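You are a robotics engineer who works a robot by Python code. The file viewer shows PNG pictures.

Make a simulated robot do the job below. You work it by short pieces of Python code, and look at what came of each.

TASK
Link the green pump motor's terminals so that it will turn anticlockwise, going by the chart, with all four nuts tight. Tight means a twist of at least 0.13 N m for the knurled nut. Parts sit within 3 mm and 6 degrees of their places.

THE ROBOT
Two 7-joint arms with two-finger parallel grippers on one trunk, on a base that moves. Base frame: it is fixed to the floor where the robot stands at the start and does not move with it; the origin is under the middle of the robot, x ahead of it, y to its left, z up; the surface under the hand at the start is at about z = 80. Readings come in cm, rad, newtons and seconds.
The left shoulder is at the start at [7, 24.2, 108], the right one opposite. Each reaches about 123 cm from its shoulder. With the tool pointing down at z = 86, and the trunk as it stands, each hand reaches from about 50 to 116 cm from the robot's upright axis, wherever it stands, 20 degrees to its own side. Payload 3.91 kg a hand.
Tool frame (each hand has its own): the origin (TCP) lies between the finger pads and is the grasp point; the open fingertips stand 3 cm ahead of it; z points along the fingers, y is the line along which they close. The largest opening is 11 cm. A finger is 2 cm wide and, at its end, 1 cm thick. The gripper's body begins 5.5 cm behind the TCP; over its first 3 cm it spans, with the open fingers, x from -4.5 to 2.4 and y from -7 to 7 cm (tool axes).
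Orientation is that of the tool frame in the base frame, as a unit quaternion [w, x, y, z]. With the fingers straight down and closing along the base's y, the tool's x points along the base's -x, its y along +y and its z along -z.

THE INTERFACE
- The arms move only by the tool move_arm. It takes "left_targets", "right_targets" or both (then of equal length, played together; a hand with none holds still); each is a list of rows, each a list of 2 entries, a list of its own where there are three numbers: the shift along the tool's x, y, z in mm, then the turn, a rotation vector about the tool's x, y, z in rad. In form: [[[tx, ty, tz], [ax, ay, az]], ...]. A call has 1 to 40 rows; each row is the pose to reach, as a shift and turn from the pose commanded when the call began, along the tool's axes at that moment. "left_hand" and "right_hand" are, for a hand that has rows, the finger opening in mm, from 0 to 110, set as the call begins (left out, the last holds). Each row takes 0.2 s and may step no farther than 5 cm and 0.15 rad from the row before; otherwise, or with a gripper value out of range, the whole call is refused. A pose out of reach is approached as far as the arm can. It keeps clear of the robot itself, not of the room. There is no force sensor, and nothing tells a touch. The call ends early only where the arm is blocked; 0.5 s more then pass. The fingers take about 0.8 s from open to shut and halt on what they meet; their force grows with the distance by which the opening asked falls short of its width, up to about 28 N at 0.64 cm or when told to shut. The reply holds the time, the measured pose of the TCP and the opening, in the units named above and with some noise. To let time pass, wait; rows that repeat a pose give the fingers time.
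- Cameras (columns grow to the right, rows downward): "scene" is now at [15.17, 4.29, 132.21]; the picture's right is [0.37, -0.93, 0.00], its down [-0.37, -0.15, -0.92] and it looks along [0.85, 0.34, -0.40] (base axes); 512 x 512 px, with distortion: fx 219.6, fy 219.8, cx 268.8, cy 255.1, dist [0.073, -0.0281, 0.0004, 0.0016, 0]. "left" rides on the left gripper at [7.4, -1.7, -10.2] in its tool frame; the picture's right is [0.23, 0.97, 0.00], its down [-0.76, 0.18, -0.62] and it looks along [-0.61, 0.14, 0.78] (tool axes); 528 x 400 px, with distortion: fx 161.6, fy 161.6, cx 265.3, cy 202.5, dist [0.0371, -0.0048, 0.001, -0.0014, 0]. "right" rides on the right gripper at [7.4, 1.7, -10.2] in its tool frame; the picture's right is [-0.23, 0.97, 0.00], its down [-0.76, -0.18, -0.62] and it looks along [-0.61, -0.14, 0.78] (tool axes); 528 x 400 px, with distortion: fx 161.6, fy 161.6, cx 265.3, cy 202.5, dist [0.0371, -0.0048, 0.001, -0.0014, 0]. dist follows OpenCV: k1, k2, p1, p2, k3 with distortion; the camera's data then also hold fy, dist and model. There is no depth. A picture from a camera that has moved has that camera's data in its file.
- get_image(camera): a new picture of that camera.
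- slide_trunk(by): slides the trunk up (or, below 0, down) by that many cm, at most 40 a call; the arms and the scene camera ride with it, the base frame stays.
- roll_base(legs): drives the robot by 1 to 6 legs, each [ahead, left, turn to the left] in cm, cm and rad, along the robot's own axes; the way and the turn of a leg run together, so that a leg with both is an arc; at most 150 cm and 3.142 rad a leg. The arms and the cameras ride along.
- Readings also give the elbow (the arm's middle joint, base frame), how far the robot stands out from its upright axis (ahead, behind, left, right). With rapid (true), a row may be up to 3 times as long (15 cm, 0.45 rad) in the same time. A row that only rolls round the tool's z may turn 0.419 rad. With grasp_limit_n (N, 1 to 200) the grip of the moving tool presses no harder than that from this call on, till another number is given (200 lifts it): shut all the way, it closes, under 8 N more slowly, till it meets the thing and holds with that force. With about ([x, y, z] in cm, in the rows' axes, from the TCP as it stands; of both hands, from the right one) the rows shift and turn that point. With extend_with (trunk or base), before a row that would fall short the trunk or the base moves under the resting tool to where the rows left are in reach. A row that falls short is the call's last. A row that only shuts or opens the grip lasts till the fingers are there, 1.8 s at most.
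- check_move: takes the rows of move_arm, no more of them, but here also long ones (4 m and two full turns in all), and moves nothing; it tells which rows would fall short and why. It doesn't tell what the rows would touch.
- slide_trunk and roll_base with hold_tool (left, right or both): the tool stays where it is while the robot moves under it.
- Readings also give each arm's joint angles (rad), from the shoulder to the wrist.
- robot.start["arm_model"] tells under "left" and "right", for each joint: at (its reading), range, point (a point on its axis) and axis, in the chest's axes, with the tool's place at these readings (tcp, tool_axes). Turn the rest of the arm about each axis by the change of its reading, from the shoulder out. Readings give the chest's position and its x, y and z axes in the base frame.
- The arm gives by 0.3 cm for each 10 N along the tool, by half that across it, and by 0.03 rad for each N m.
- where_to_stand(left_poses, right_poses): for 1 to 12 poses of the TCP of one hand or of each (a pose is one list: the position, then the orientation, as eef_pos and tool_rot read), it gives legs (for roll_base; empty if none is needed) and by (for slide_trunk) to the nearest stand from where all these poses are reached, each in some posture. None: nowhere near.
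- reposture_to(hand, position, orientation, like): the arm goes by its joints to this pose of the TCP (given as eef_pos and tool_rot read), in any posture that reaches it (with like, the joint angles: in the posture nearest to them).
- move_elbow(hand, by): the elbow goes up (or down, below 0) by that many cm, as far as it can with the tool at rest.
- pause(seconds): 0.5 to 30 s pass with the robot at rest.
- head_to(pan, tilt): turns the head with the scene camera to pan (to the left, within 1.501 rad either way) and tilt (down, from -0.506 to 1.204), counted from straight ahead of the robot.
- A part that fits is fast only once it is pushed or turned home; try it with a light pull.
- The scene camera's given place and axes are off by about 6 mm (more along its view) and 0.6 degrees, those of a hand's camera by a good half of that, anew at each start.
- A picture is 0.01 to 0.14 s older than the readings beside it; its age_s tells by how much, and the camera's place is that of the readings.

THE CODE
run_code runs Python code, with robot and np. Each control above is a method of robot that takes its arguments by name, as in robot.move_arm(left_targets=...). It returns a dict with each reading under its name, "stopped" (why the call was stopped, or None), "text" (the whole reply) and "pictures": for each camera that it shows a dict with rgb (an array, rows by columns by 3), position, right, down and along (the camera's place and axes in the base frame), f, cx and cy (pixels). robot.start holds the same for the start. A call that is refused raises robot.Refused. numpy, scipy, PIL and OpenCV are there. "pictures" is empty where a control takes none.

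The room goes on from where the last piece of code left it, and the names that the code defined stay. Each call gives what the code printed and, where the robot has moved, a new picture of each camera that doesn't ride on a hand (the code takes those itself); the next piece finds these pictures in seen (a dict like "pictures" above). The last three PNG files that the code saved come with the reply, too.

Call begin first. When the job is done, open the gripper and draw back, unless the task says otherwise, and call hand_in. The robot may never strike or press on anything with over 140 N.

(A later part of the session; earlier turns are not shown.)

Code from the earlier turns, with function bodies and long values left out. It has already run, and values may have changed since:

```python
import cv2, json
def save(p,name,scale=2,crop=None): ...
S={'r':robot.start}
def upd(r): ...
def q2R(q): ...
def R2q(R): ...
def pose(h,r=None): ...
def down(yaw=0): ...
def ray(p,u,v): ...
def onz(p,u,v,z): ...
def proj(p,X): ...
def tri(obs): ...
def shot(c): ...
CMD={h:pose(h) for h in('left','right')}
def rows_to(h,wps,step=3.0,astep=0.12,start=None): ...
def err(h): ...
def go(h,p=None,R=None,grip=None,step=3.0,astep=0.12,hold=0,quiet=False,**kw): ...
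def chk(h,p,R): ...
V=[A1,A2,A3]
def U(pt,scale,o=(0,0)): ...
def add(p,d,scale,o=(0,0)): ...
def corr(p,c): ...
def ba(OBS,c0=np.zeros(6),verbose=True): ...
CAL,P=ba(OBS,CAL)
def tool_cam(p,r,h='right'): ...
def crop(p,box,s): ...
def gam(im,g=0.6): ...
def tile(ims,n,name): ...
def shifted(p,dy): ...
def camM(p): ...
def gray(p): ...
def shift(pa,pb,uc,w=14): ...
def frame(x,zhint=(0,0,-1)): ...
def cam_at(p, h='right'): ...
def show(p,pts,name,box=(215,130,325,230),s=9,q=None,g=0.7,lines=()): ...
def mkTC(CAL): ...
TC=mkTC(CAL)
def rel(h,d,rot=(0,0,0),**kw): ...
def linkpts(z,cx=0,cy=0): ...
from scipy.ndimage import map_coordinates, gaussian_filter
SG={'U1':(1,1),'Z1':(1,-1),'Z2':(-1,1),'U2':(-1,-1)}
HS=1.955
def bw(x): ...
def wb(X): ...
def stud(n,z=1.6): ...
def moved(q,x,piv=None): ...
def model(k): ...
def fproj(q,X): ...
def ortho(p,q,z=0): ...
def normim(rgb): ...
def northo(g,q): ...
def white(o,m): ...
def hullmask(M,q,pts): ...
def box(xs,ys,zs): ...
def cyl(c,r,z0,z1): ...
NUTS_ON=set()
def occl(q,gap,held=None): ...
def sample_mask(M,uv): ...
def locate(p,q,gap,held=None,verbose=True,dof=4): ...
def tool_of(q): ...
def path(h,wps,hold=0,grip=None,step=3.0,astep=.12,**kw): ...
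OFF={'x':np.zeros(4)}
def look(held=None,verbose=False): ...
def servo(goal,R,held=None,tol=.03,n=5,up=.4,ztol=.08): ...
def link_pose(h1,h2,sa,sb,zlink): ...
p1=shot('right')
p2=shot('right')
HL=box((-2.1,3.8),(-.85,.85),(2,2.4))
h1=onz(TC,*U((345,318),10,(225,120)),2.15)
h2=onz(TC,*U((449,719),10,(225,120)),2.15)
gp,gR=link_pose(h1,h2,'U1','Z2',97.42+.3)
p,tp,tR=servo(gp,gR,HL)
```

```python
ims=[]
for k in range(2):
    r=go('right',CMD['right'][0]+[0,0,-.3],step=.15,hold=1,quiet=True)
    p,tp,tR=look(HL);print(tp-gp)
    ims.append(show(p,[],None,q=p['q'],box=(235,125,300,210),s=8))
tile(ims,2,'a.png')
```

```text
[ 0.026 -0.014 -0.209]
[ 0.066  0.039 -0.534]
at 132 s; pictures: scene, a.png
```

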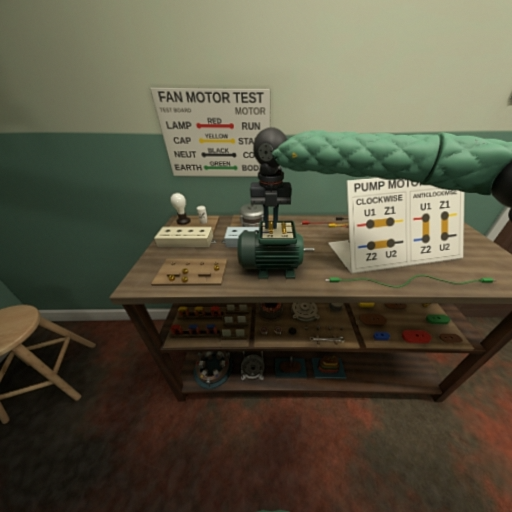

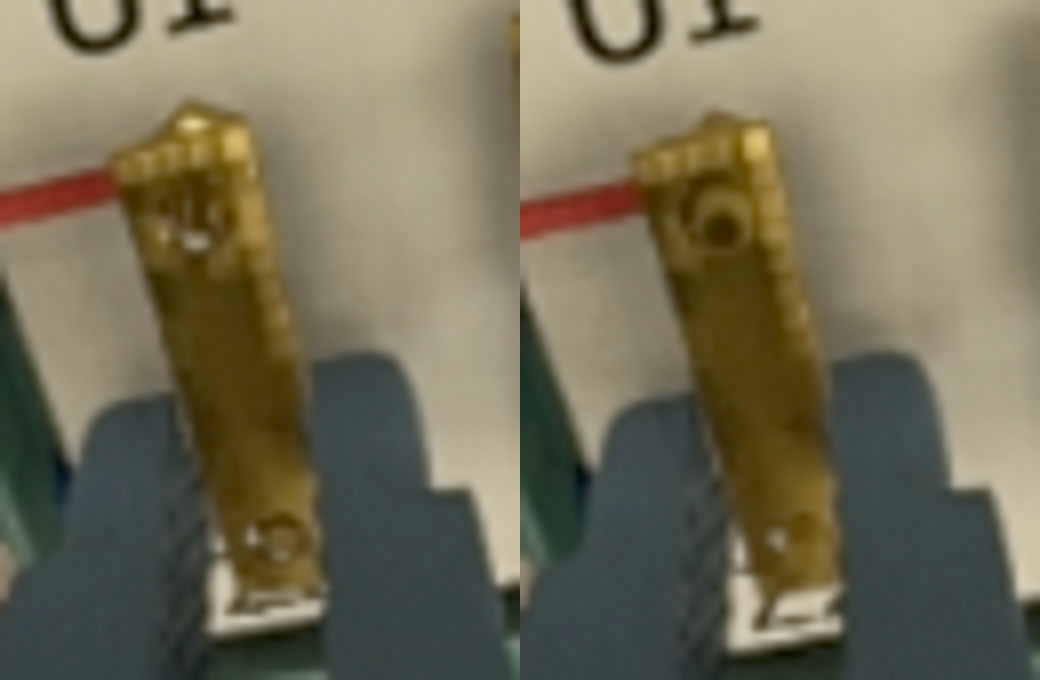

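```python
r=go('right',CMD['right'][0]+[-.04,-.02,-.72],step=.2,hold=1)
p,tp,tR=look(HL);print(tp-gp)
r=go('right',grip=20,hold=4)
r=go('right',CMD['right'][0]+[0,0,3.5],step=1)
r=go('right',[79.8,37.5,101.5],down(-106),grip=100,hold=3)
p,tp,tR=look(None,True);K1=p
lk=[[bw([a*2.72,s*HS+b*.65,.58]) for a,b in((1,1),(1,-1),(-1,-1),(-1,1))] for s in(1,-1)]
show(p,[stud(n) for n in SG],'a.png',q=p['q'],box=(205,120,335,240),s=8,lines=lk)
```

```text
right t 133.6 pos [78.66 34.97 98.5 ] err [0.074 0.022 0.105] [ 0.114 -0.016  0.119] gap 1.38 j7 1.264
[ 0.031  0.043 -1.257]
right t 135.1 pos [78.7  34.96 98.5 ] err [0.114 0.012 0.105] [-0.082  0.243  0.232] gap 1.98 j7 1.264
right t 136.3 pos [ 78.62  34.86 102.03] err [ 0.034 -0.088  0.135] [-0.082  0.243  0.232] gap 1.98 j7 1.258
right t 139.7 pos [ 79.89  37.35 101.52] err [ 0.09 -0.15  0.02] [-0.229  0.114 -0.26 ] gap 9.94 j7 -0.276
loc [-0.02  -0.115 -0.031] [-0.186] n 4819 rms 0.058
at 140 s; pictures: scene, a.png
```

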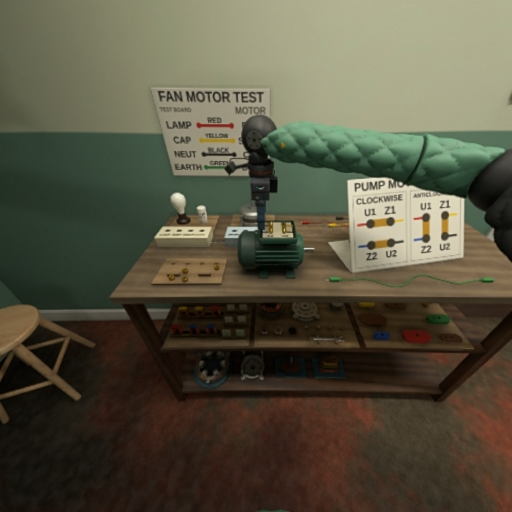

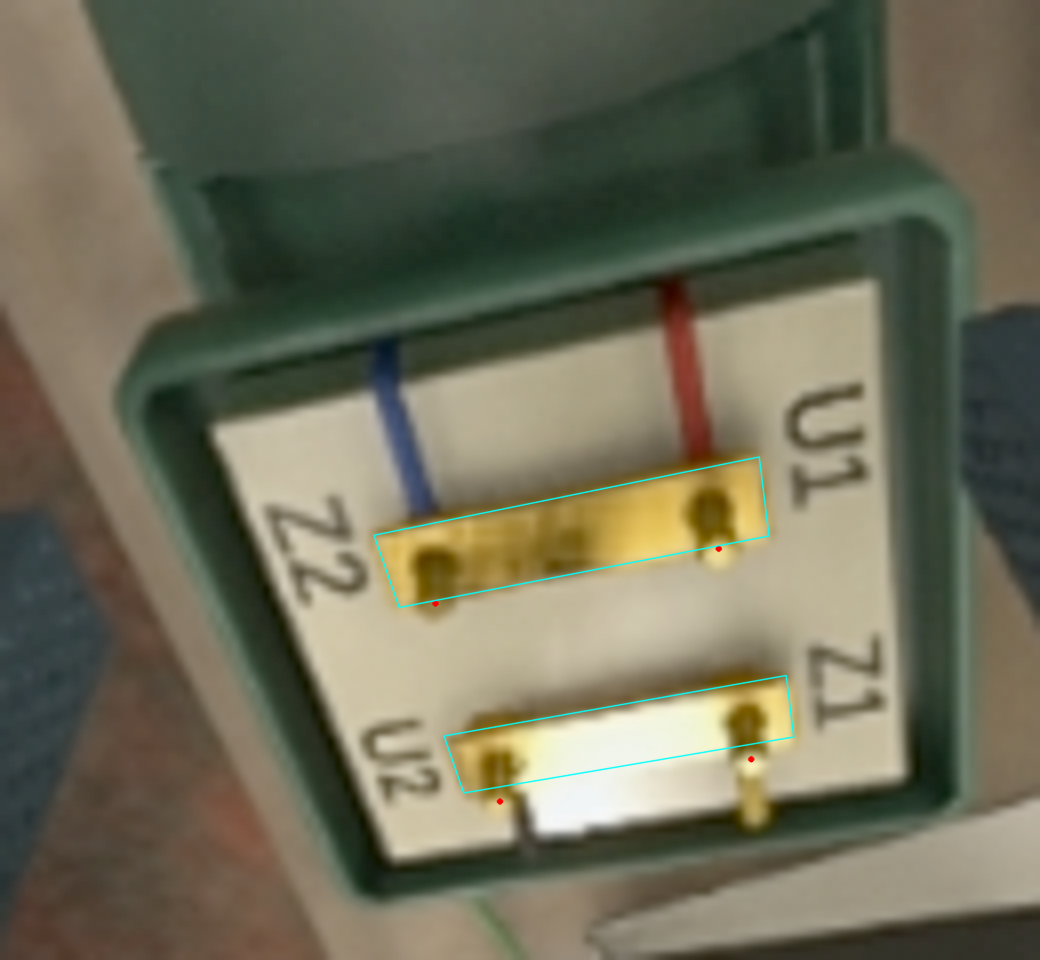

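```python
def circ(c,r,z,n=40): return [[c[0]+r*np.cos(a),c[1]+r*np.sin(a),z] for a in np.linspace(0,2*np.pi,n,endpoint=False)]
r=go('right',[80,40,104],down(-90),grip=30)
n=P['n1']
r=go('right',[n[0],n[1],104],down(-40))
r=go('right',[n[0],n[1],85.6],down(-16),hold=3,step=2.5)
p=shot('right');N0=p
show(p,[n],'a.png',q=cam_at(p),box=(225,125,315,215),s=10,lines=[circ(n,1.0,n[2]),circ(n,1.0,81.43)])
ims=[show(V[3],[],None,box=(175,35,225,85),s=10,lines=[circ(P['n4'],1.0,82.5)]),show(V[5],[],None,box=(215,150,265,200),s=10,lines=[circ(P['n3'],1.0,82.53),circ(P['n3'],1.0,81.43)])]
tile(ims,2,'b.png')
```

```text
right t 140.8 pos [ 80.05  39.74 104.1 ] err [ 0.05 -0.26  0.1 ] [-0.081 -0.081  0.324] gap 8.35 j7 -0.541
right t 142.9 pos [ 79.17  63.58 103.95] err [-0.073  0.121 -0.05 ] [ 0.     0.    -0.133] gap 3.94 j7 -1.201
right t 145.3 pos [79.17 63.31 85.84] err [-0.073 -0.149  0.24 ] [ 0.114 -0.016  0.015] gap 2.95 j7 -1.611
at 145 s; pictures: scene, a.png, b.png
```

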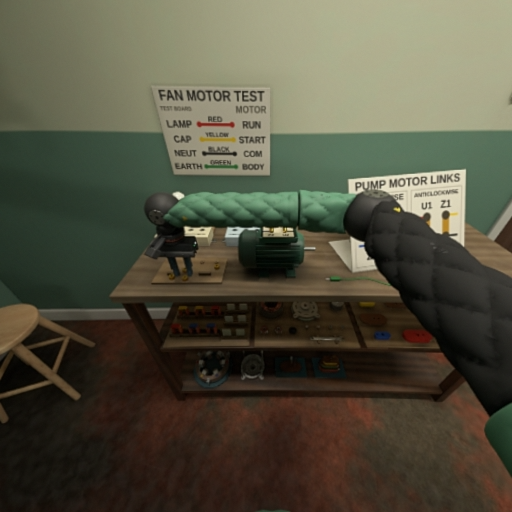

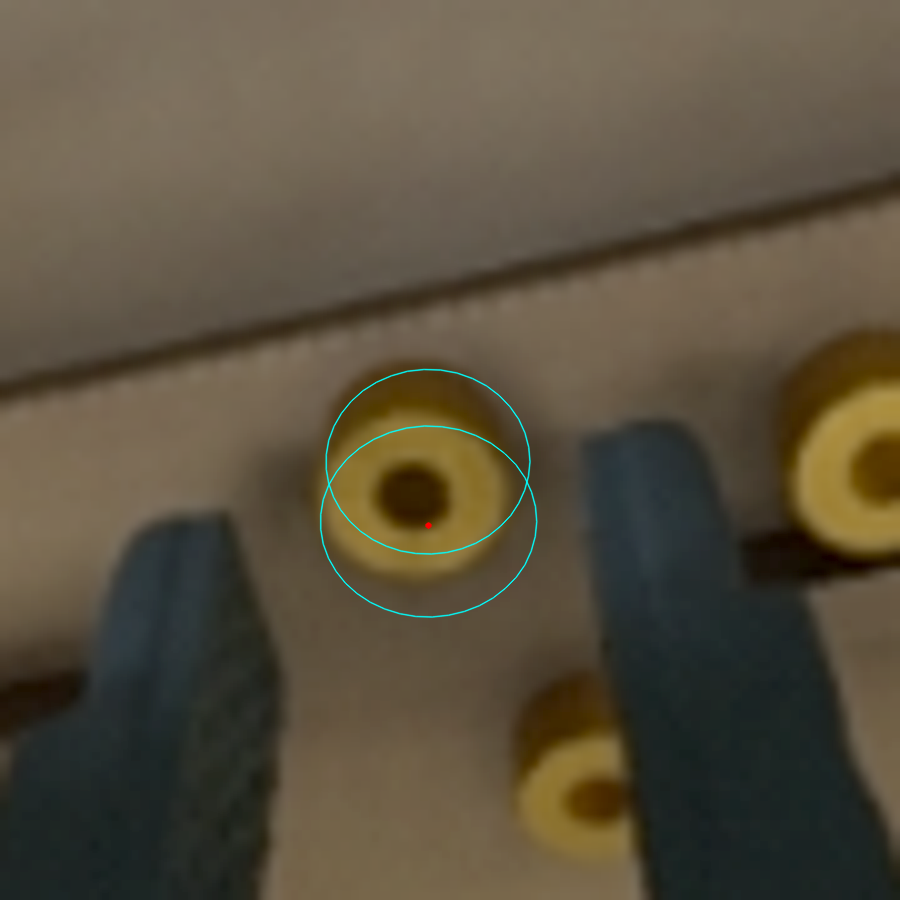

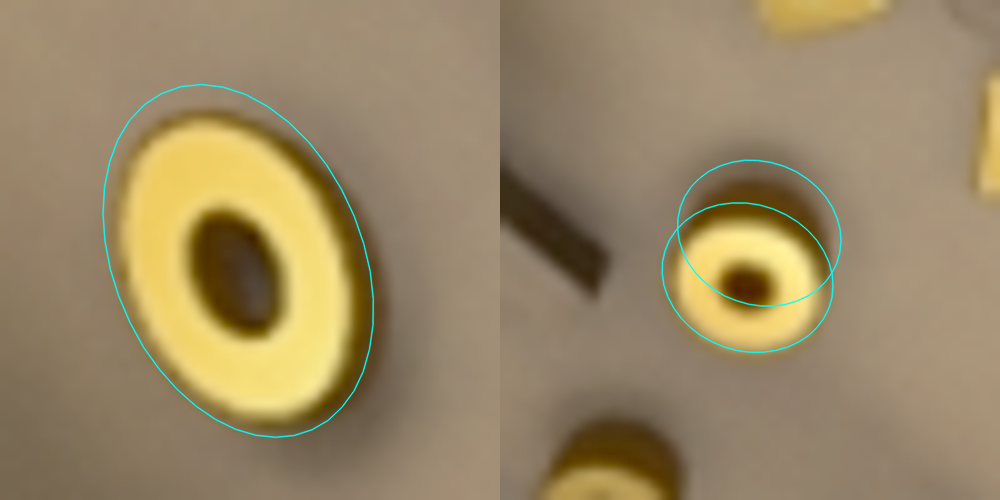

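```python
def findnut(p,z,c0=(0,0),rng=.5,q=None,rh=.335,outer=True):
    q=q or TC
    im=p['rgb'].astype(np.float32);g=cv2.GaussianBlur(im[...,0]+im[...,1]-im[...,2],(0,0),.5)
    a=np.linspace(0,2*np.pi,32,endpoint=False);cs=np.c_[np.cos(a),np.sin(a),0*a]
    def ring(c,r):
        uv=fproj(q,np.array([c[0],c[1],z])+r*cs);return map_coordinates(g,[uv[:,1],uv[:,0]],order=1)
    def sc(c):
        d=ring(c,rh+.07)-ring(c,rh-.07);return np.mean(np.sign(d)*np.sqrt(abs(d)))
    best=max(((sc((c0[0]+i,c0[1]+j)),c0[0]+i,c0[1]+j) for i in np.arange(-rng,rng+.01,.08) for j in np.arange(-rng,rng+.01,.08)))
    best=max(((sc((best[1]+i,best[2]+j)),best[1]+i,best[2]+j) for i in np.arange(-.08,.081,.01) for j in np.arange(-.08,.081,.01)))
    return np.array([best[1],best[2],z]),best[0]
def shownut(p,c,name=None,s=8,box=(235,140,305,215)):
    return show(p,[c],name,q=TC,box=box,s=s,lines=[circ(c,.88,c[2]),circ(c,.335,c[2]),circ(c,.9,c[2]+1.0)])
c,sc=findnut(p,3.3);print(c,sc)
a=shownut(p,c)
r=rel('right',[c[0],c[1],1.0],hold=2)
p=shot('right');c,sc=findnut(p,2.3);print(c,sc,p['position'][2]-10.18)
tile([a,shownut(p,c)],2,'a.png')
```

```text
[ 0.15 -0.11  3.3 ] 8.55737
right t 146.0 pos [79.05 63.34 84.78] err [-0.019 -0.055  0.18 ] [ 0.259  0.195 -0.098] gap 2.95 j7 -1.606
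[-0.14 -0.1   2.3 ] 8.266136 84.56
at 146 s; pictures: scene, a.png
```

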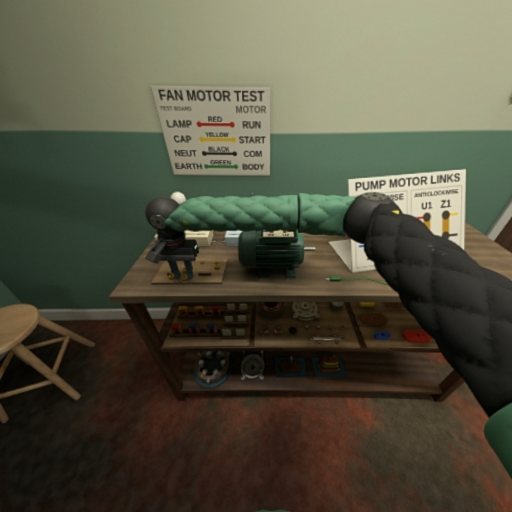

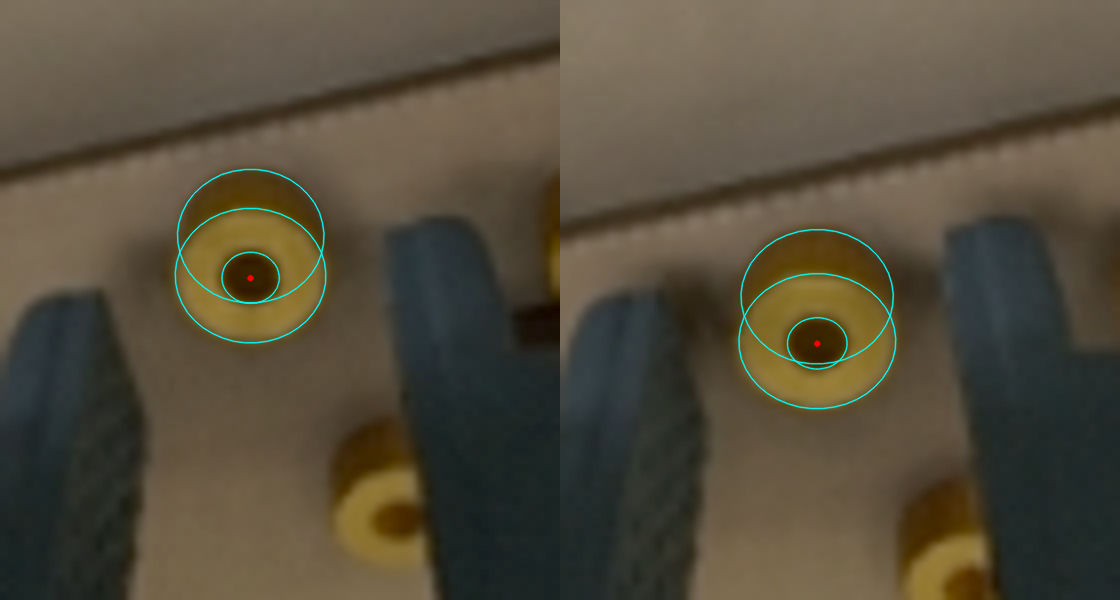

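```python
r=rel('right',[-.07,-.1,0.75],hold=1,step=.4)
for i in range(4):
    p=shot('right');c,sc=findnut(p,1.25);print(CMD['right'][0][2].round(2),c,sc,p['position'][2]-10.18,pose('right')[0][2])
    if i==3:break
    r=rel('right',[0,0,.13],hold=1,quiet=True)
shownut(p,c,'a.png',s=12)
```

```text
right t 147.0 pos [79.12 63.22 83.89] err [ 0.011 -0.059  0.04 ] [ 0.243  0.082 -0.098] gap 2.95 j7 -1.607
83.85 [0.11 0.07 1.25] 7.755524 83.97 83.89
83.72 [0.07 0.09 1.25] 7.939312 83.80000000000001 83.8
83.59 [0.07 0.09 1.25] 7.90704 83.78999999999999 83.8
83.46 [0.07 0.09 1.25] 7.932831 83.78 83.79
at 149 s; pictures: scene, a.png
```

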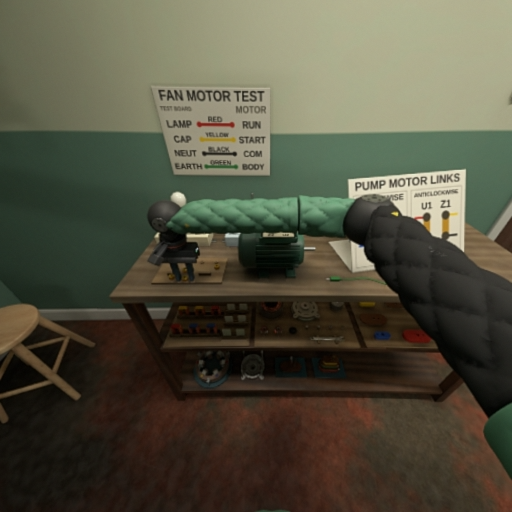

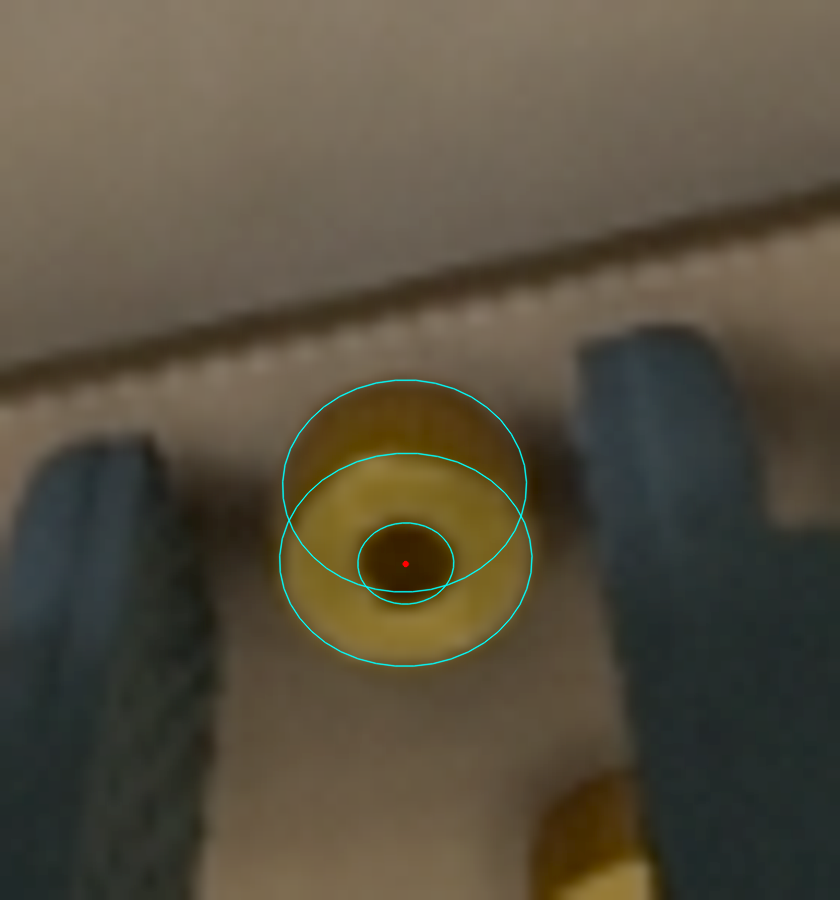

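```python
r=rel('right',[0,0,-.22],hold=1)
r=go('right',grip=0,hold=6,grasp_limit_n=15)
p=shot('right');c,sc=findnut(p,1.25);print(c,sc);a=shownut(p,c)
r=rel('right',[0,0,-3],step=.75,hold=1)
p=shot('right');c,sc=findnut(p,1.25);print(c,sc);b=shownut(p,c)
tile([a,b],2,'a.png')
if r['right_finger_gap']>1.5:
    r=go('right',[79,62,104],down(0))
    s=stud('U2')
    r=go('right',[s[0],s[1],104],down(40))
    r=go('right',[s[0],s[1],100.6],down(40),hold=2,step=1.5)
    print(r['text'])
```

```text
right t 149.1 pos [79.11 63.23 83.79] err [ 0.001 -0.049  0.11 ] [ 0.129  0.098 -0.098] gap 2.96 j7 -1.607
right t 151.3 pos [79.1  63.22 83.79] err [-0.009 -0.059  0.11 ] [0.129 0.098 0.015] gap 1.68 j7 -1.609
[ 0.03 -0.02  1.25] 6.4058685
right t 152.5 pos [79.06 63.17 86.82] err [-0.049 -0.109  0.14 ] [-0.098  0.129 -0.212] gap 1.68 j7 -1.606
[ 0.03 -0.04  1.25] 6.047387
right t 154.2 pos [ 79.05  61.89 104.18] err [ 0.05 -0.11  0.18] [-0.115  0.344  0.   ] gap 1.68 j7 -1.904
right t 156.8 pos [ 76.76  31.28 103.93] err [ 0.353 -0.048 -0.07 ] [0.108 0.039 0.133] gap 1.68 j7 -2.854
right t 157.8 pos [ 76.52  31.43 100.64] err [0.113 0.102 0.04 ] [ 0.068  0.147 -0.014] gap 1.68 j7 -2.848
time: 157.8
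left_eef_pos: [76.4, 109.46, 120.44]
left_tool_rot: [-0.001, 0.131, 0.991, -0.001]
left_finger_gap: 10.99
left_joint angles: [0.305, 1.808, 0.099, 1.744, 1.878, -1.92, 0.202]
left_elbow: [32.42, 127.08, 121.88]
right_eef_pos: [76.52, 31.43, 100.64]
right_tool_rot: [-0.001, -0.342, 0.94, 0.001]
right_finger_gap: 1.68
right_joint angles: [1.621, 0.565, -1.408, 1.812, -1.487, 1.738, -2.848]
right_elbow: [45.83, -7.91, 111.12]
right joints allow a turn about the tool's z of: [5.934, 0.0]
trunk travel left (down, up): [-53.0, 41.0]
robot x, y, heading: [6.47, 54.82, -0.264]
stands out: [80.1, 27.0, 85.2, 58.0]
chest position: [6.97, 54.95, 108.27]
chest axes: [[0.9657, -0.2595, -0.0077], [0.2595, 0.9657, -0.0035], [0.0084, 0.0014, 1.0]]
head pan, tilt: [0.002, 0.649]
at 158 s; pictures: scene, a.png
```

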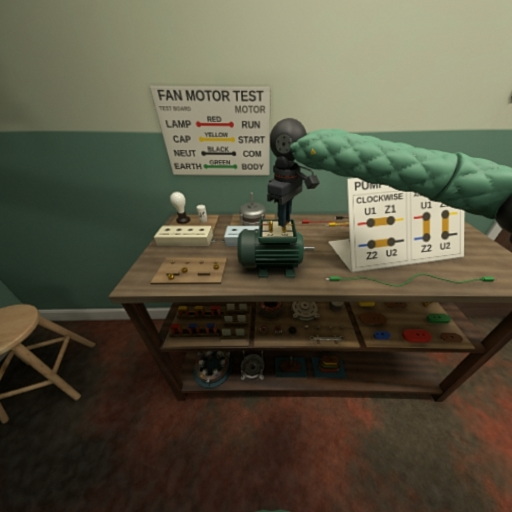

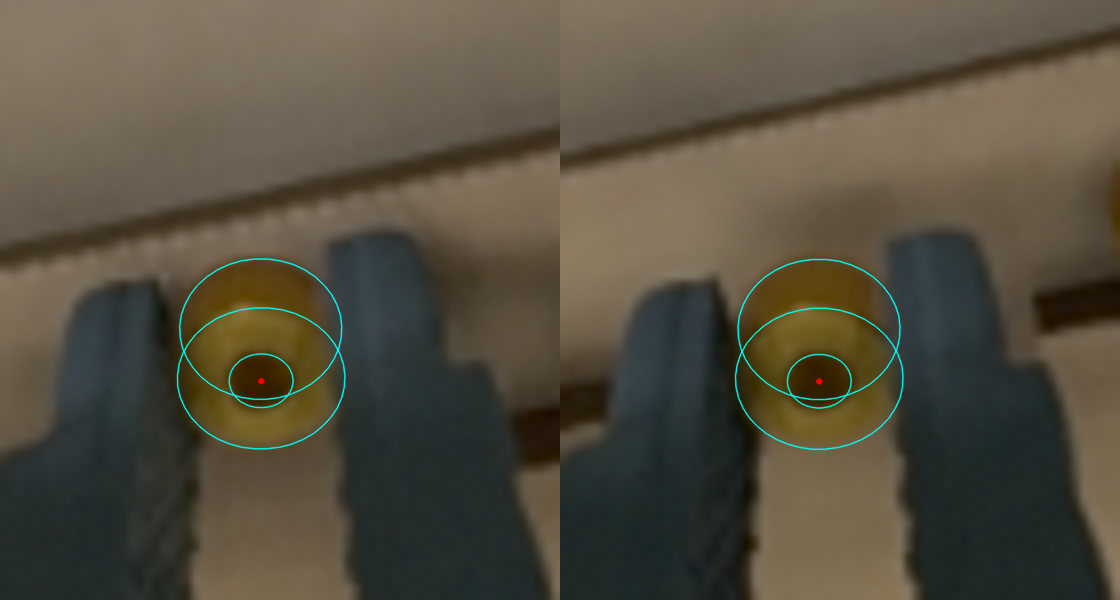

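```python
HN=cyl((0,0),1.1,1.1,2.4)
ROT=[]
c0=CMD['right'][0].copy()
for yaw in range(40,-291,-47):
    r=go('right',c0,down(yaw),astep=.25,hold=2,quiet=True)
    p,tp,tR=look(HN);ROT.append((yaw,tp-c0,p))
    print(yaw,tp-c0,'yaw err',np.degrees((tR*down(yaw).inv()).as_rotvec()).round(2),err('right')[0],findnut(p,1.25)[0],r['right_joint angles'],r['chest position'][2])
A=np.vstack([np.c_[np.eye(2),down(y).as_matrix()[:2,:2]] for y,_,_ in ROT]);b=np.concatenate([e[:2] for _,e,_ in ROT])
x=np.linalg.lstsq(A,b,rcond=None)[0];print(x,(b-A@x).reshape(-1,2))
tile([show(p,[stud(n) for n in SG]+[model('c'+n) for n in SG],None,q=p['q'],box=(170,80,370,260),s=2) for _,_,p in ROT],3,'a.png')
```

```text
40 [0.064 0.14  0.171] yaw err [0.   0.   0.07] [0.123 0.092 0.07 ] [-0.01 -0.03  1.25] [1.623, 0.565, -1.408, 1.81, -1.487, 1.738, -2.848] 108.26
-7 [0.07  0.02  0.134] yaw err [-0.   -0.    0.11] [ 0.093 -0.028  0.06 ] [-0.01  0.01  1.25] [1.641, 0.569, -1.431, 1.81, -1.475, 1.726, -2.032] 108.29
-54 [ 0.042 -0.11   0.123] yaw err [-0.    0.    0.07] [ 0.163 -0.078  0.08 ] [-0.03  0.01  1.25] [1.642, 0.572, -1.447, 1.815, -1.478, 1.712, -1.21] 108.92
-101 [-0.007 -0.088  0.112] yaw err [ 0. -0.  0.] [ 0.163 -0.058  0.03 ] [0.54 0.22 1.25] [1.651, 0.574, -1.457, 1.815, -1.47, 1.702, -0.391] 108.92
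-148 [ 0.009 -0.131  0.122] yaw err [-0.   -0.   -0.09] [ 0.213 -0.048  0.05 ] [0.52 0.3  1.25] [1.679, 0.574, -1.496, 1.813, -1.454, 1.679, 0.428] 108.98
-195 [-0.048 -0.071  0.064] yaw err [ 0.   -0.    0.15] [ 0.193 -0.038  0.04 ] [0.52 0.28 1.25] [1.705, 0.578, -1.525, 1.815, -1.435, 1.653, 1.241] 108.8
-242 [-0.031 -0.057  0.117] yaw err [ 0.   -0.   -0.28] [ 0.053 -0.008  0.07 ] [-0.58 -0.06  1.25] [1.731, 0.578, -1.562, 1.817, -1.424, 1.628, 2.063] 109.07
-289 [-0.013  0.007  0.104] yaw err [ 0.    0.   -0.08] [ 0.043 -0.018  0.1  ] [ 0.05 -0.04  1.25] [1.752, 0.578, -1.587, 1.815, -1.408, 1.611, 2.88] 109.07
[ 0.011 -0.039 -0.059  0.044] [[ 0.036  0.108]
 [-0.005  0.023]
 [-0.039 -0.049]
 [-0.049  0.018]
 [ 0.025 -0.023]
 [ 0.009 -0.005]
 [ 0.025 -0.049]
 [-0.002 -0.024]]
at 168 s; pictures: scene, a.png
```

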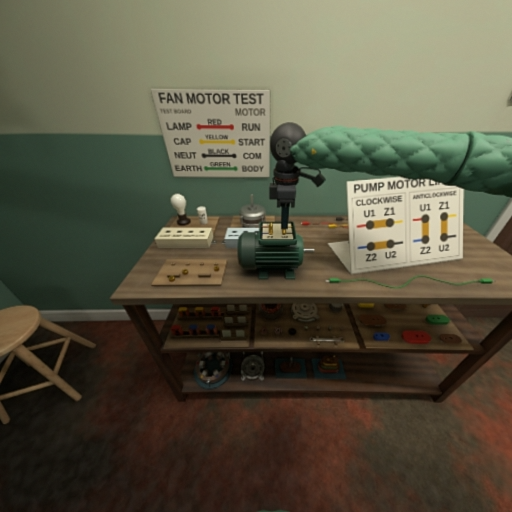

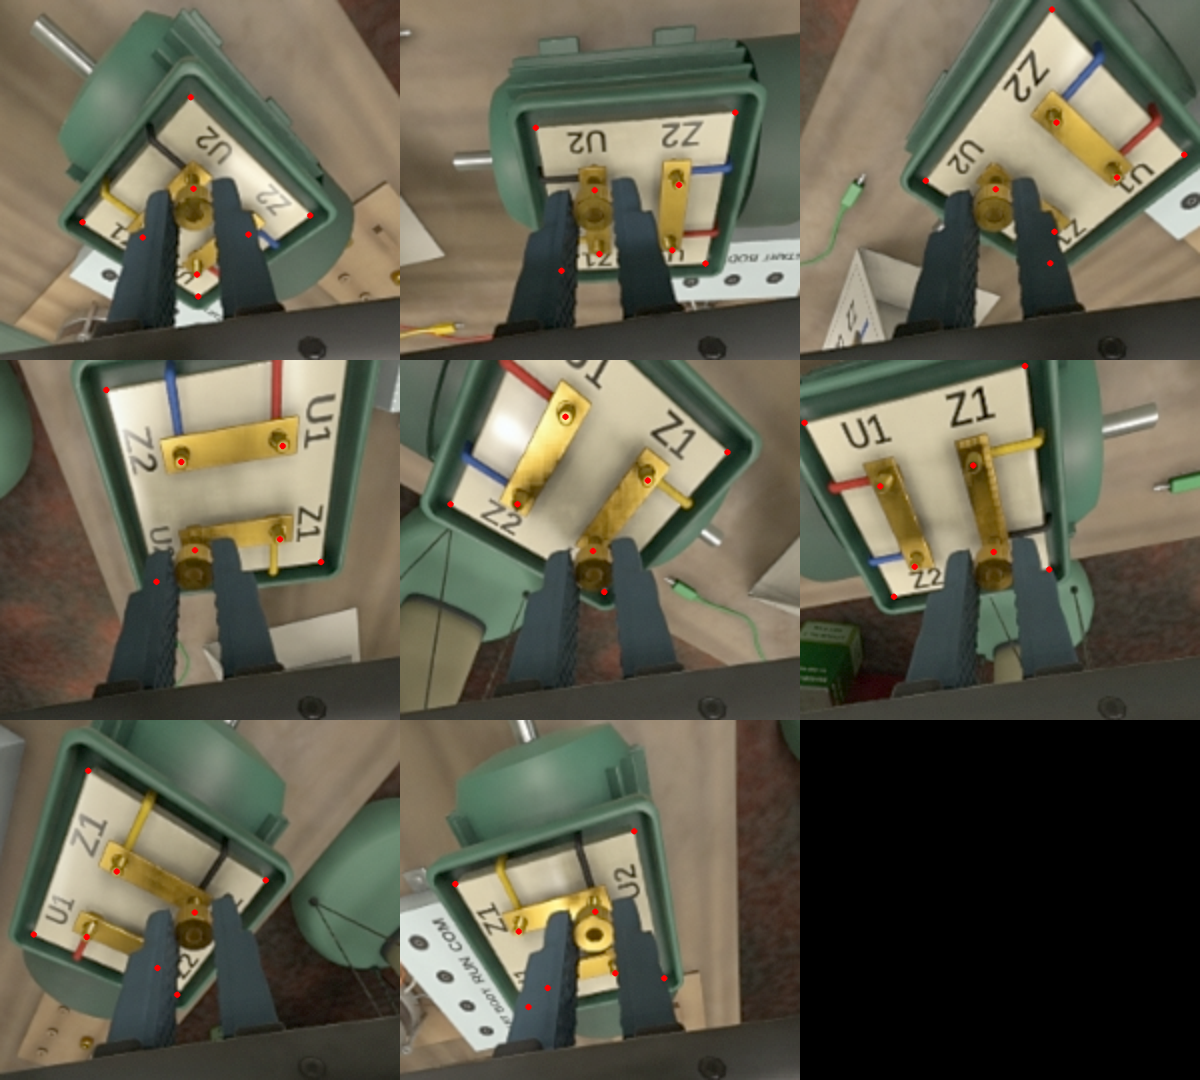

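```python
def turn_to(yaw0,yaw1,p=None,dz=0,rate=.3,hold=1,grip=None,**kw):
    p0=CMD['right'][0].copy(); p=p0+[0,0,dz] if p is None else np.array(p,float)
    n=max(1,int(np.ceil(abs(np.radians(yaw1-yaw0))/rate)))
    wps=[(p0+(p-p0)*i/n,down(yaw0+(yaw1-yaw0)*i/n)) for i in range(1,n+1)]
    r=path('right',wps,hold=hold,astep=1,grip=grip,**kw);S['yaw']=yaw1;return r
r=turn_to(-289,35,rate=.4)
nutc=np.array([.03,-.03,0])
gR=down(35);gp=stud('U2');gp[2]=99.9;gp=gp-gR.apply(nutc)
p,tp,tR=servo(gp,gR,HN)
ims=[]
for k in range(6):
    r=go('right',CMD['right'][0]+[0,0,-.2],hold=1,quiet=True)
    p,tp,tR=look(HN);print(round(CMD['right'][0][2],2),tp-gp,tp[2].round(2),'off',OFF['x'][2].round(2))
    ims.append(show(p,[],None,q=p['q'],box=(235,145,300,210),s=6))
    if k==0: z0=OFF['x'][2]
    if OFF['x'][2]-z0>.22:break
tile(ims,3,'a.png')
```

```text
servo err [ 0.027  0.065 -0.874] yaw 0.16
 servo err [-0.    -0.03   0.062] yaw -0.19
99.53 [ 0.021  0.035 -0.163] 99.74 off 0.21
99.33 [ 0.013  0.101 -0.397] 99.5 off 0.18
99.13 [ 0.007  0.073 -0.543] 99.36 off 0.23
98.93 [ 0.036  0.046 -0.689] 99.21 off 0.28
98.73 [ 0.037  0.047 -0.742] 99.16 off 0.43
at 175 s; pictures: scene, a.png
```

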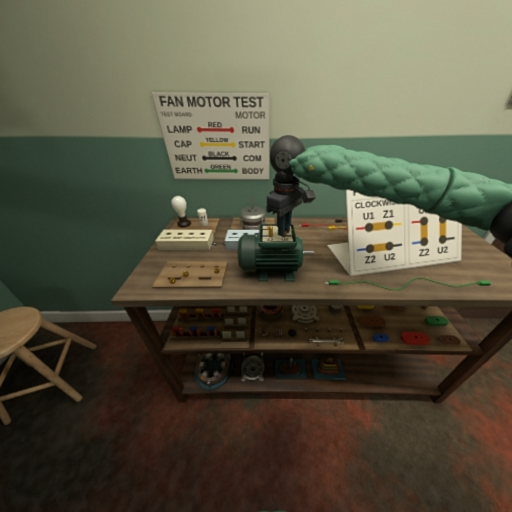

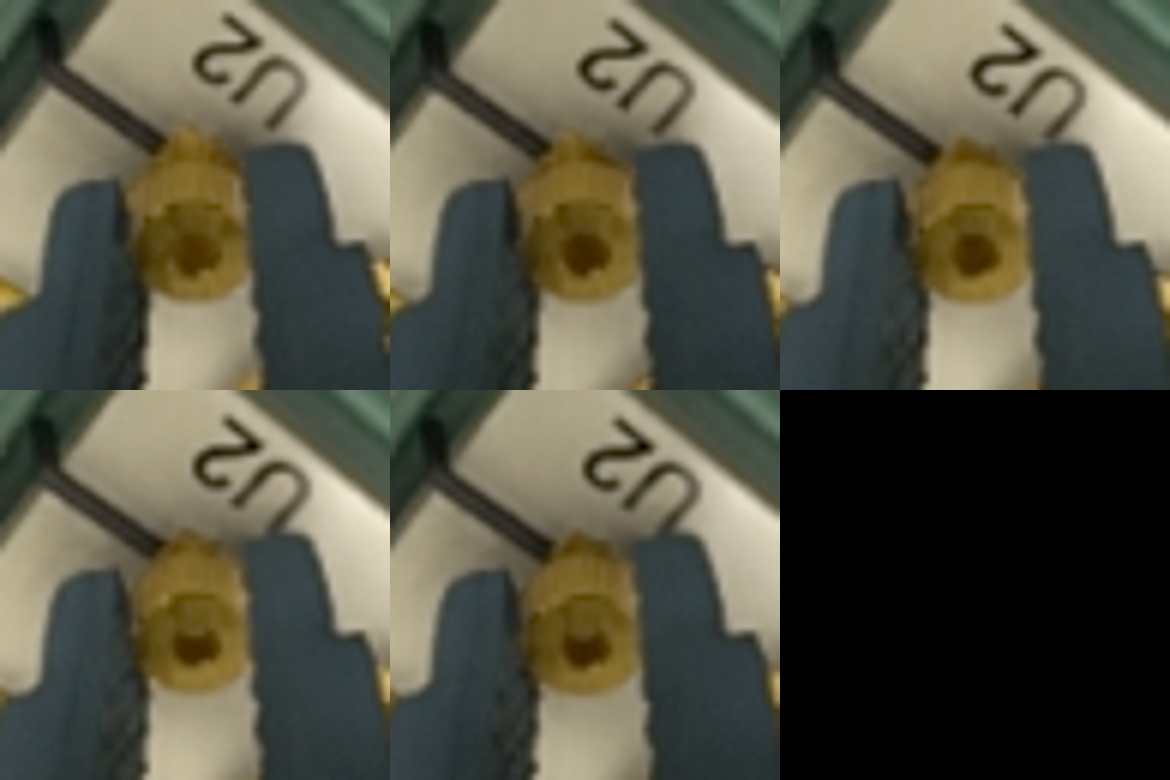

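```python
print(r['chest position'],r['right_elbow'],r['right_joint angles'])
ims=[];yaw=35
for k in range(6):
    r=turn_to(yaw,yaw-53,dz=-.02,rate=.2,hold=2);yaw-=53
    p,tp,tR=look(HN);print(yaw,round(CMD['right'][0][2],2),(tp-stud('U2'))[:2],tp[2].round(2),'off',OFF['x'][2].round(2),'lag',np.degrees((tR*down(yaw).inv()).as_rotvec())[2].round(2),'gap',r['right_finger_gap'],err('right'),r['chest position'][2])
    ims.append(show(p,[],None,q=p['q'],box=(235,145,300,210),s=6))
tile(ims,3,'a.png')
```

```text
[6.89, 54.95, 109.73] [45.62, -8.04, 110.22] [1.571, 0.569, -1.407, 1.824, -1.536, 1.726, -2.763]
-18 98.71 [0.101 0.007] 99.1 off 0.39 lag 0.26 gap 1.68 (array([ 0.136, -0.163,  0.284]), array([-0.113,  0.018,  0.168])) 109.72
-71 98.69 [ 0.077 -0.07 ] 98.97 off 0.28 lag 0.13 gap 1.68 (array([ 0.036, -0.043,  0.174]), array([-0.027,  0.16 ,  0.124])) 110.28
-124 98.67 [-0.011 -0.06 ] 98.96 off 0.29 lag 0.14 gap 1.67 (array([-0.004, -0.033,  0.164]), array([-0.155,  0.047,  0.307])) 110.29
-177 98.65 [-0.043 -0.054] 98.89 off 0.24 lag -0.03 gap 1.67 (array([0.006, 0.027, 0.274]), array([-0.118,  0.112,  0.093])) 110.28
-230 98.63 [-0.063  0.022] 98.89 off 0.26 lag -0.53 gap 1.67 (array([0.016, 0.037, 0.274]), array([ 0.097,  0.208, -0.311])) 110.28
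-283 98.61 [0.01  0.096] 98.82 off 0.22 lag -0.25 gap 1.67 (array([0.036, 0.037, 0.284]), array([0.018, 0.161, 0.016])) 110.28
at 184 s; pictures: scene, a.png
```

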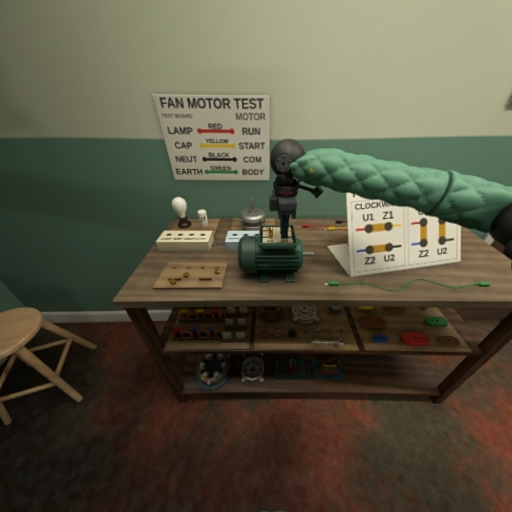

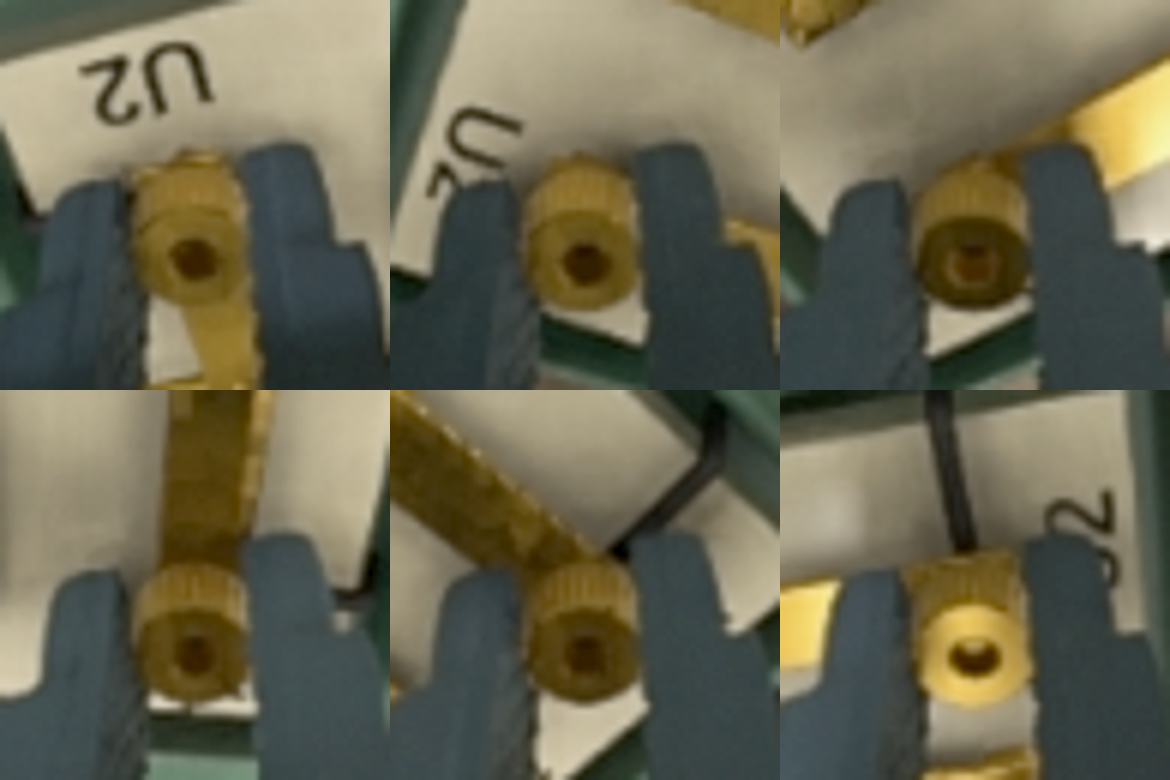

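```python
def nutz(p,n,zr=(97.1,98.3),rh=.335):
    q=p['q'];s=stud(n)
    im=p['rgb'].astype(np.float32);g=cv2.GaussianBlur(im[...,0]+im[...,1]-im[...,2],(0,0),.5)
    a=np.linspace(0,2*np.pi,32,endpoint=False);cs=np.c_[np.cos(a),np.sin(a),0*a]
    tR=tool_of(q)[1];lat=tR.apply([0,1,0])
    def ring(c,r):
        uv=fproj(q,c+r*cs);return map_coordinates(g,[uv[:,1],uv[:,0]],order=1)
    def sc(z,l):
        c=np.array([s[0],s[1],z])+l*lat;d=ring(c,rh+.07)-ring(c,rh-.07);return np.mean(np.sign(d)*np.sqrt(abs(d)))
    return np.array(max((sc(z,l),z,l) for z in np.arange(*zr,.02) for l in np.arange(-.12,.121,.03)))
print('now',findnut(p,1.05,rng=.25),nutz(p,'U2'))
ims=[show(p,[],None,q=p['q'],box=(235,145,300,210),s=6)]
for k in range(2):
    r=go('right',CMD['right'][0]+[0,0,.17],hold=1,quiet=True)
    p,tp,tR=look(HN);print(round(CMD['right'][0][2],2),tp[2].round(2),'off',OFF['x'][2].round(2),findnut(p,1.05,rng=.25),nutz(p,'U2'))
    ims.append(show(p,[],None,q=p['q'],box=(235,145,300,210),s=6))
tile(ims,3,'a.png')
```

```text
now (array([-0.04, -0.05,  1.05]), np.float32(10.555296)) [10.65 97.98  0.  ]
98.78 98.82 off 0.04 (array([-0.04, -0.05,  1.05]), np.float32(10.231823)) [10.331 97.98   0.   ]
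98.95 98.81 off -0.13 (array([-0.04, -0.05,  1.05]), np.float32(10.617229)) [10.719 97.98   0.   ]
at 185 s; pictures: scene, a.png
```

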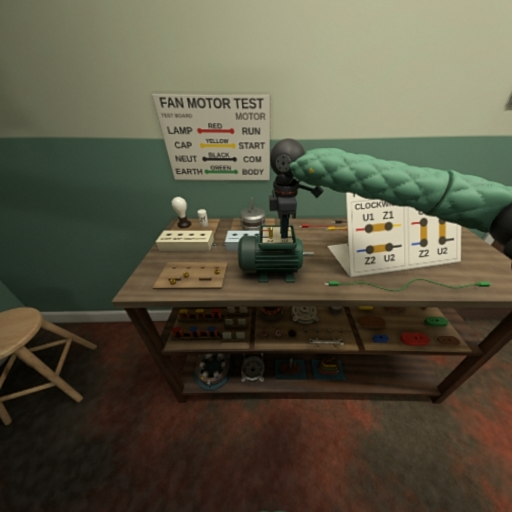

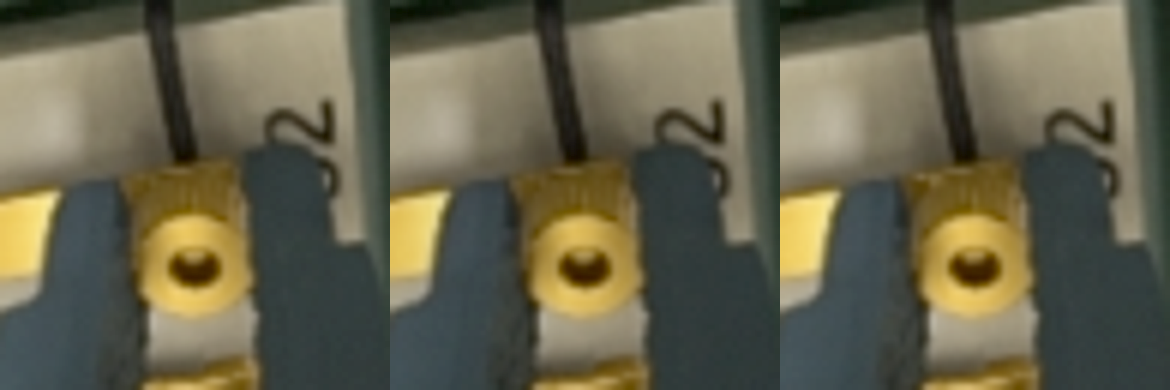

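```python
AX=np.array([.04,-.035,0])
Y0,Y1=35,-285
def nutlines(n,z): 
    s=stud(n);return [circ(s,.88,z),circ(s,.335,z)]
def nutz2(p,n,zr=(97.1,98.3)):
    # far rim of the top face, and far rim of the hole
    q=p['q'];s=stud(n);tR=tool_of(q)[1];ex=tR.apply([-1,0,0]);ey=tR.apply([0,1,0])
    im=p['rgb'].astype(np.float32);g=cv2.GaussianBlur(im[...,0]+im[...,1]-im[...,2],(0,0),.5)
    a=np.linspace(-1.0,1.0,15);cs=np.outer(np.cos(a),ex)+np.outer(np.sin(a),ey)
    def ring(z,r,sgn=1):
        uv=fproj(q,np.array([s[0],s[1],z])+r*cs*sgn);return map_coordinates(g,[uv[:,1],uv[:,0]],order=1)
    zs=np.arange(*zr,.01)
    h=[np.mean(ring(z,.335+.06)-ring(z,.335-.06)) for z in zs]
    return zs[np.argmax(h)]
def rewind(n,z=99.0,show_=True):
    go('right',grip=26,hold=3,quiet=True)
    c=CMD['right'][0].copy();c[2]=z-.11
    turn_to(S['yaw'],Y0,p=c,rate=.4,hold=1)
    gR=down(Y0);gp=stud(n);gp[2]=z;gp=gp-gR.apply(AX)
    for i in range(4):
        p,tp,tR=look(None);e=gp-tp
        if np.linalg.norm(e[:2])<.05 and abs(e[2])<.08 or i==3:break
        c=CMD['right'][0]+e*.85;path('right',[(c+[0,0,.3],gR),(c,gR)],hold=2,step=1)
    print(' centred',e,'nut top',nutz(p,n)[1].round(2),nutz2(p,n).round(2),'elbow',S['r']['right_elbow'],'j7',S['r']['right_joint angles'][6])
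    return p
def imshift_yaw(pa,pb):
    qa=pa['q'];ta,Ra=tool_of(qa);qb,_=locate(pb,qa,2.6,HN,False);qa2,_=locate(pa,qa,2.6,HN,False)
    return np.degrees((tool_of(qb)[1]*tool_of(qa2)[1].inv()).as_rotvec())[2], tool_of(qb)[0]-tool_of(qa2)[0]
def stroke(n,force=15,feed=-.1,y1=None,rate=.3):
    y1=Y1 if y1 is None else y1
    r=go('right',grip=0,hold=4,quiet=True,grasp_limit_n=force)
    r=turn_to(S['yaw'],y1,dz=feed,rate=rate,hold=1)
    p,tp,tR=look(HN)
    print(' end z',tp[2].round(2),'off',OFF['x'][2].round(2),'lag',np.degrees((tR*down(y1).inv()).as_rotvec())[2].round(2),'gap',r['right_finger_gap'],'j7',r['right_joint angles'][6],'t',r['time'])
    return p
NUTS_ON.add('U2')
go('right',CMD['right'][0]+[0,0,-.2],quiet=True)
S['yaw']=-283
ims=[]
for k in range(2):
    p=rewind('U2');ims.append(show(p,[],None,q=p['q'],box=(235,145,300,210),s=8,lines=nutlines('U2',97.38)))
    p=stroke('U2');ims.append(show(p,[],None,q=p['q'],box=(235,145,300,210),s=8))
tile(ims,2,'a.png')
```

```text
centred [-0.013 -0.001 -0.021] nut top 97.98 97.96 elbow [45.98, -7.91, 108.58] j7 -2.765
 end z 98.93 off 0.14 lag -0.1 gap 1.65 j7 2.827 t 196.4
 centred [-0.012  0.024  0.016] nut top 97.9 97.9 elbow [45.96, -7.81, 107.52] j7 -2.763
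 end z 98.87 off 0.19 lag -0.35 gap 1.65 j7 2.827 t 209.1
at 209 s; pictures: scene, a.png
```

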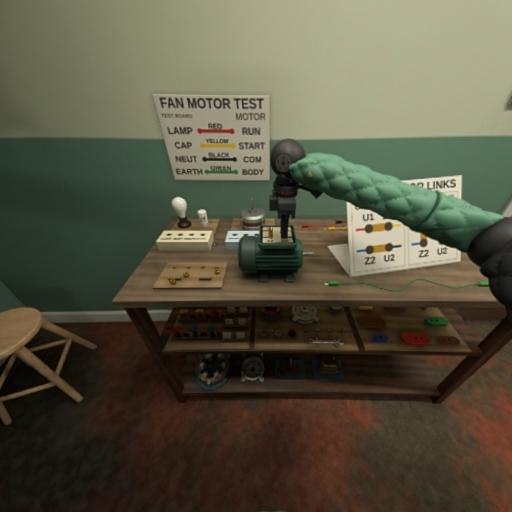

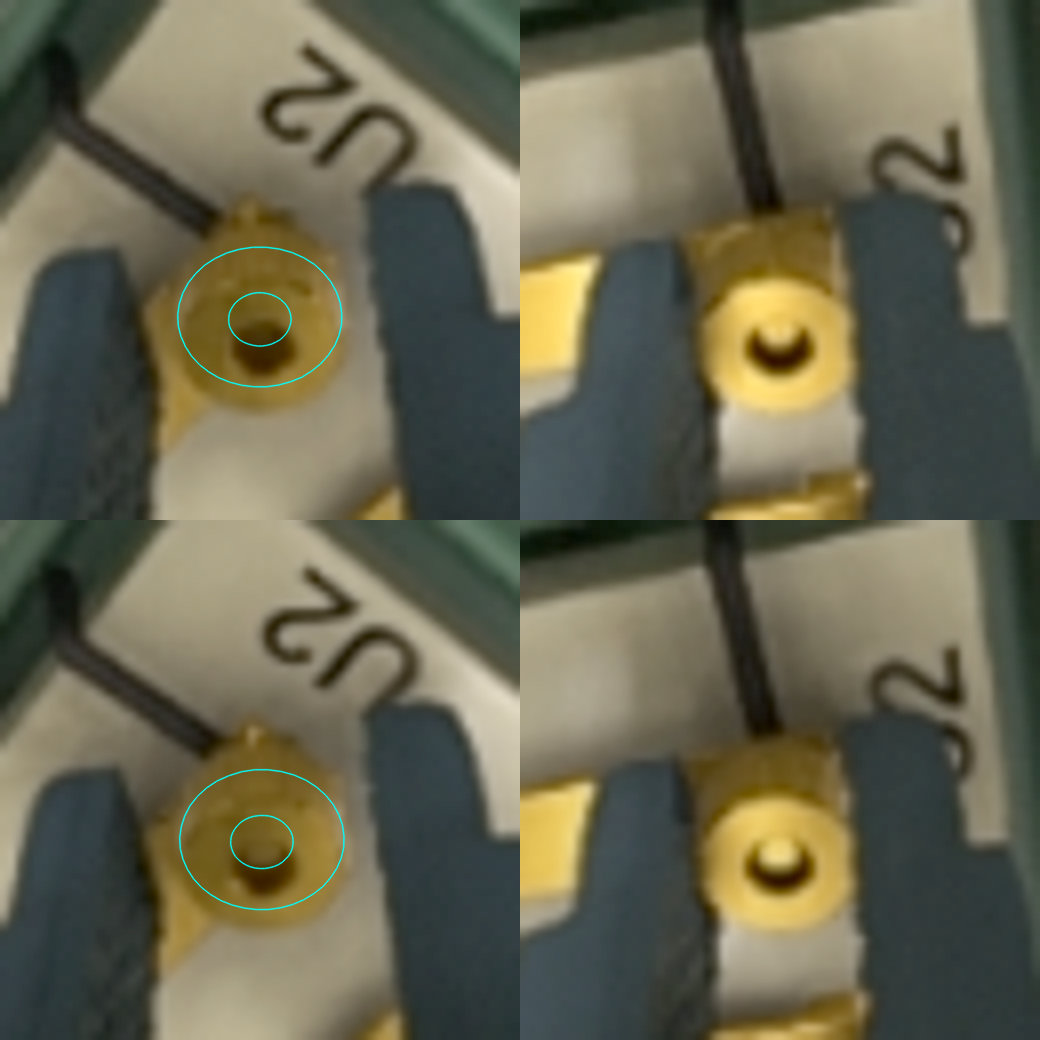

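```python
import time
t0=time.time()
go('right',grip=26,hold=3,quiet=True)
go('right',CMD['right'][0]+[0,0,2.5],quiet=True)
turn_to(S['yaw'],-120,rate=.4)
r=upd(robot.move_elbow(hand='right',by=10));print(r['right_elbow'],r['right_joint angles'],err('right'),r['stopped'])
turn_to(-120,Y0,rate=.4)
print(err('right'),S['r']['right_joint angles'])
ims=[]
for k in range(3):
    p=rewind('U2');ims.append(show(p,[],None,q=p['q'],box=(235,145,300,210),s=6,lines=nutlines('U2',97.38)))
    p=stroke('U2');ims.append(show(p,[],None,q=p['q'],box=(235,145,300,210),s=6))
tile(ims[::2]+ims[1::2],3,'a.png');print(time.time()-t0)
```

```text
[46.14, -7.47, 109.12] [1.496, 0.553, -1.299, 1.826, -1.58, 1.812, -0.052] (array([ 0.038, -0.083, -0.019]), array([-0.329,  0.34 ,  0.158])) None
(array([-0.052, -0.063, -0.019]), array([0.   , 0.   , 0.275])) [1.496, 0.555, -1.3, 1.826, -1.581, 1.808, -2.758]
 centred [ 0.017 -0.027 -0.012] nut top 97.8 97.78 elbow [45.75, -7.57, 107.95] j7 -2.756
 end z 98.89 off 0.13 lag -0.22 gap 1.65 j7 2.819 t 225.0
 centred [-0.016 -0.012 -0.116] nut top 97.68 97.67 elbow [46.09, -7.5, 108.29] j7 -2.761
 end z 98.94 off 0.15 lag -0.13 gap 1.68 j7 2.829 t 238.2
 centred [0.004 0.042 0.024] nut top 97.6 97.64 elbow [45.68, -7.74, 109.1] j7 -2.758
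 end z 98.94 off 0.15 lag -0.08 gap 1.68 j7 2.822 t 250.5
51.812371015548706
at 251 s; pictures: scene, a.png
```

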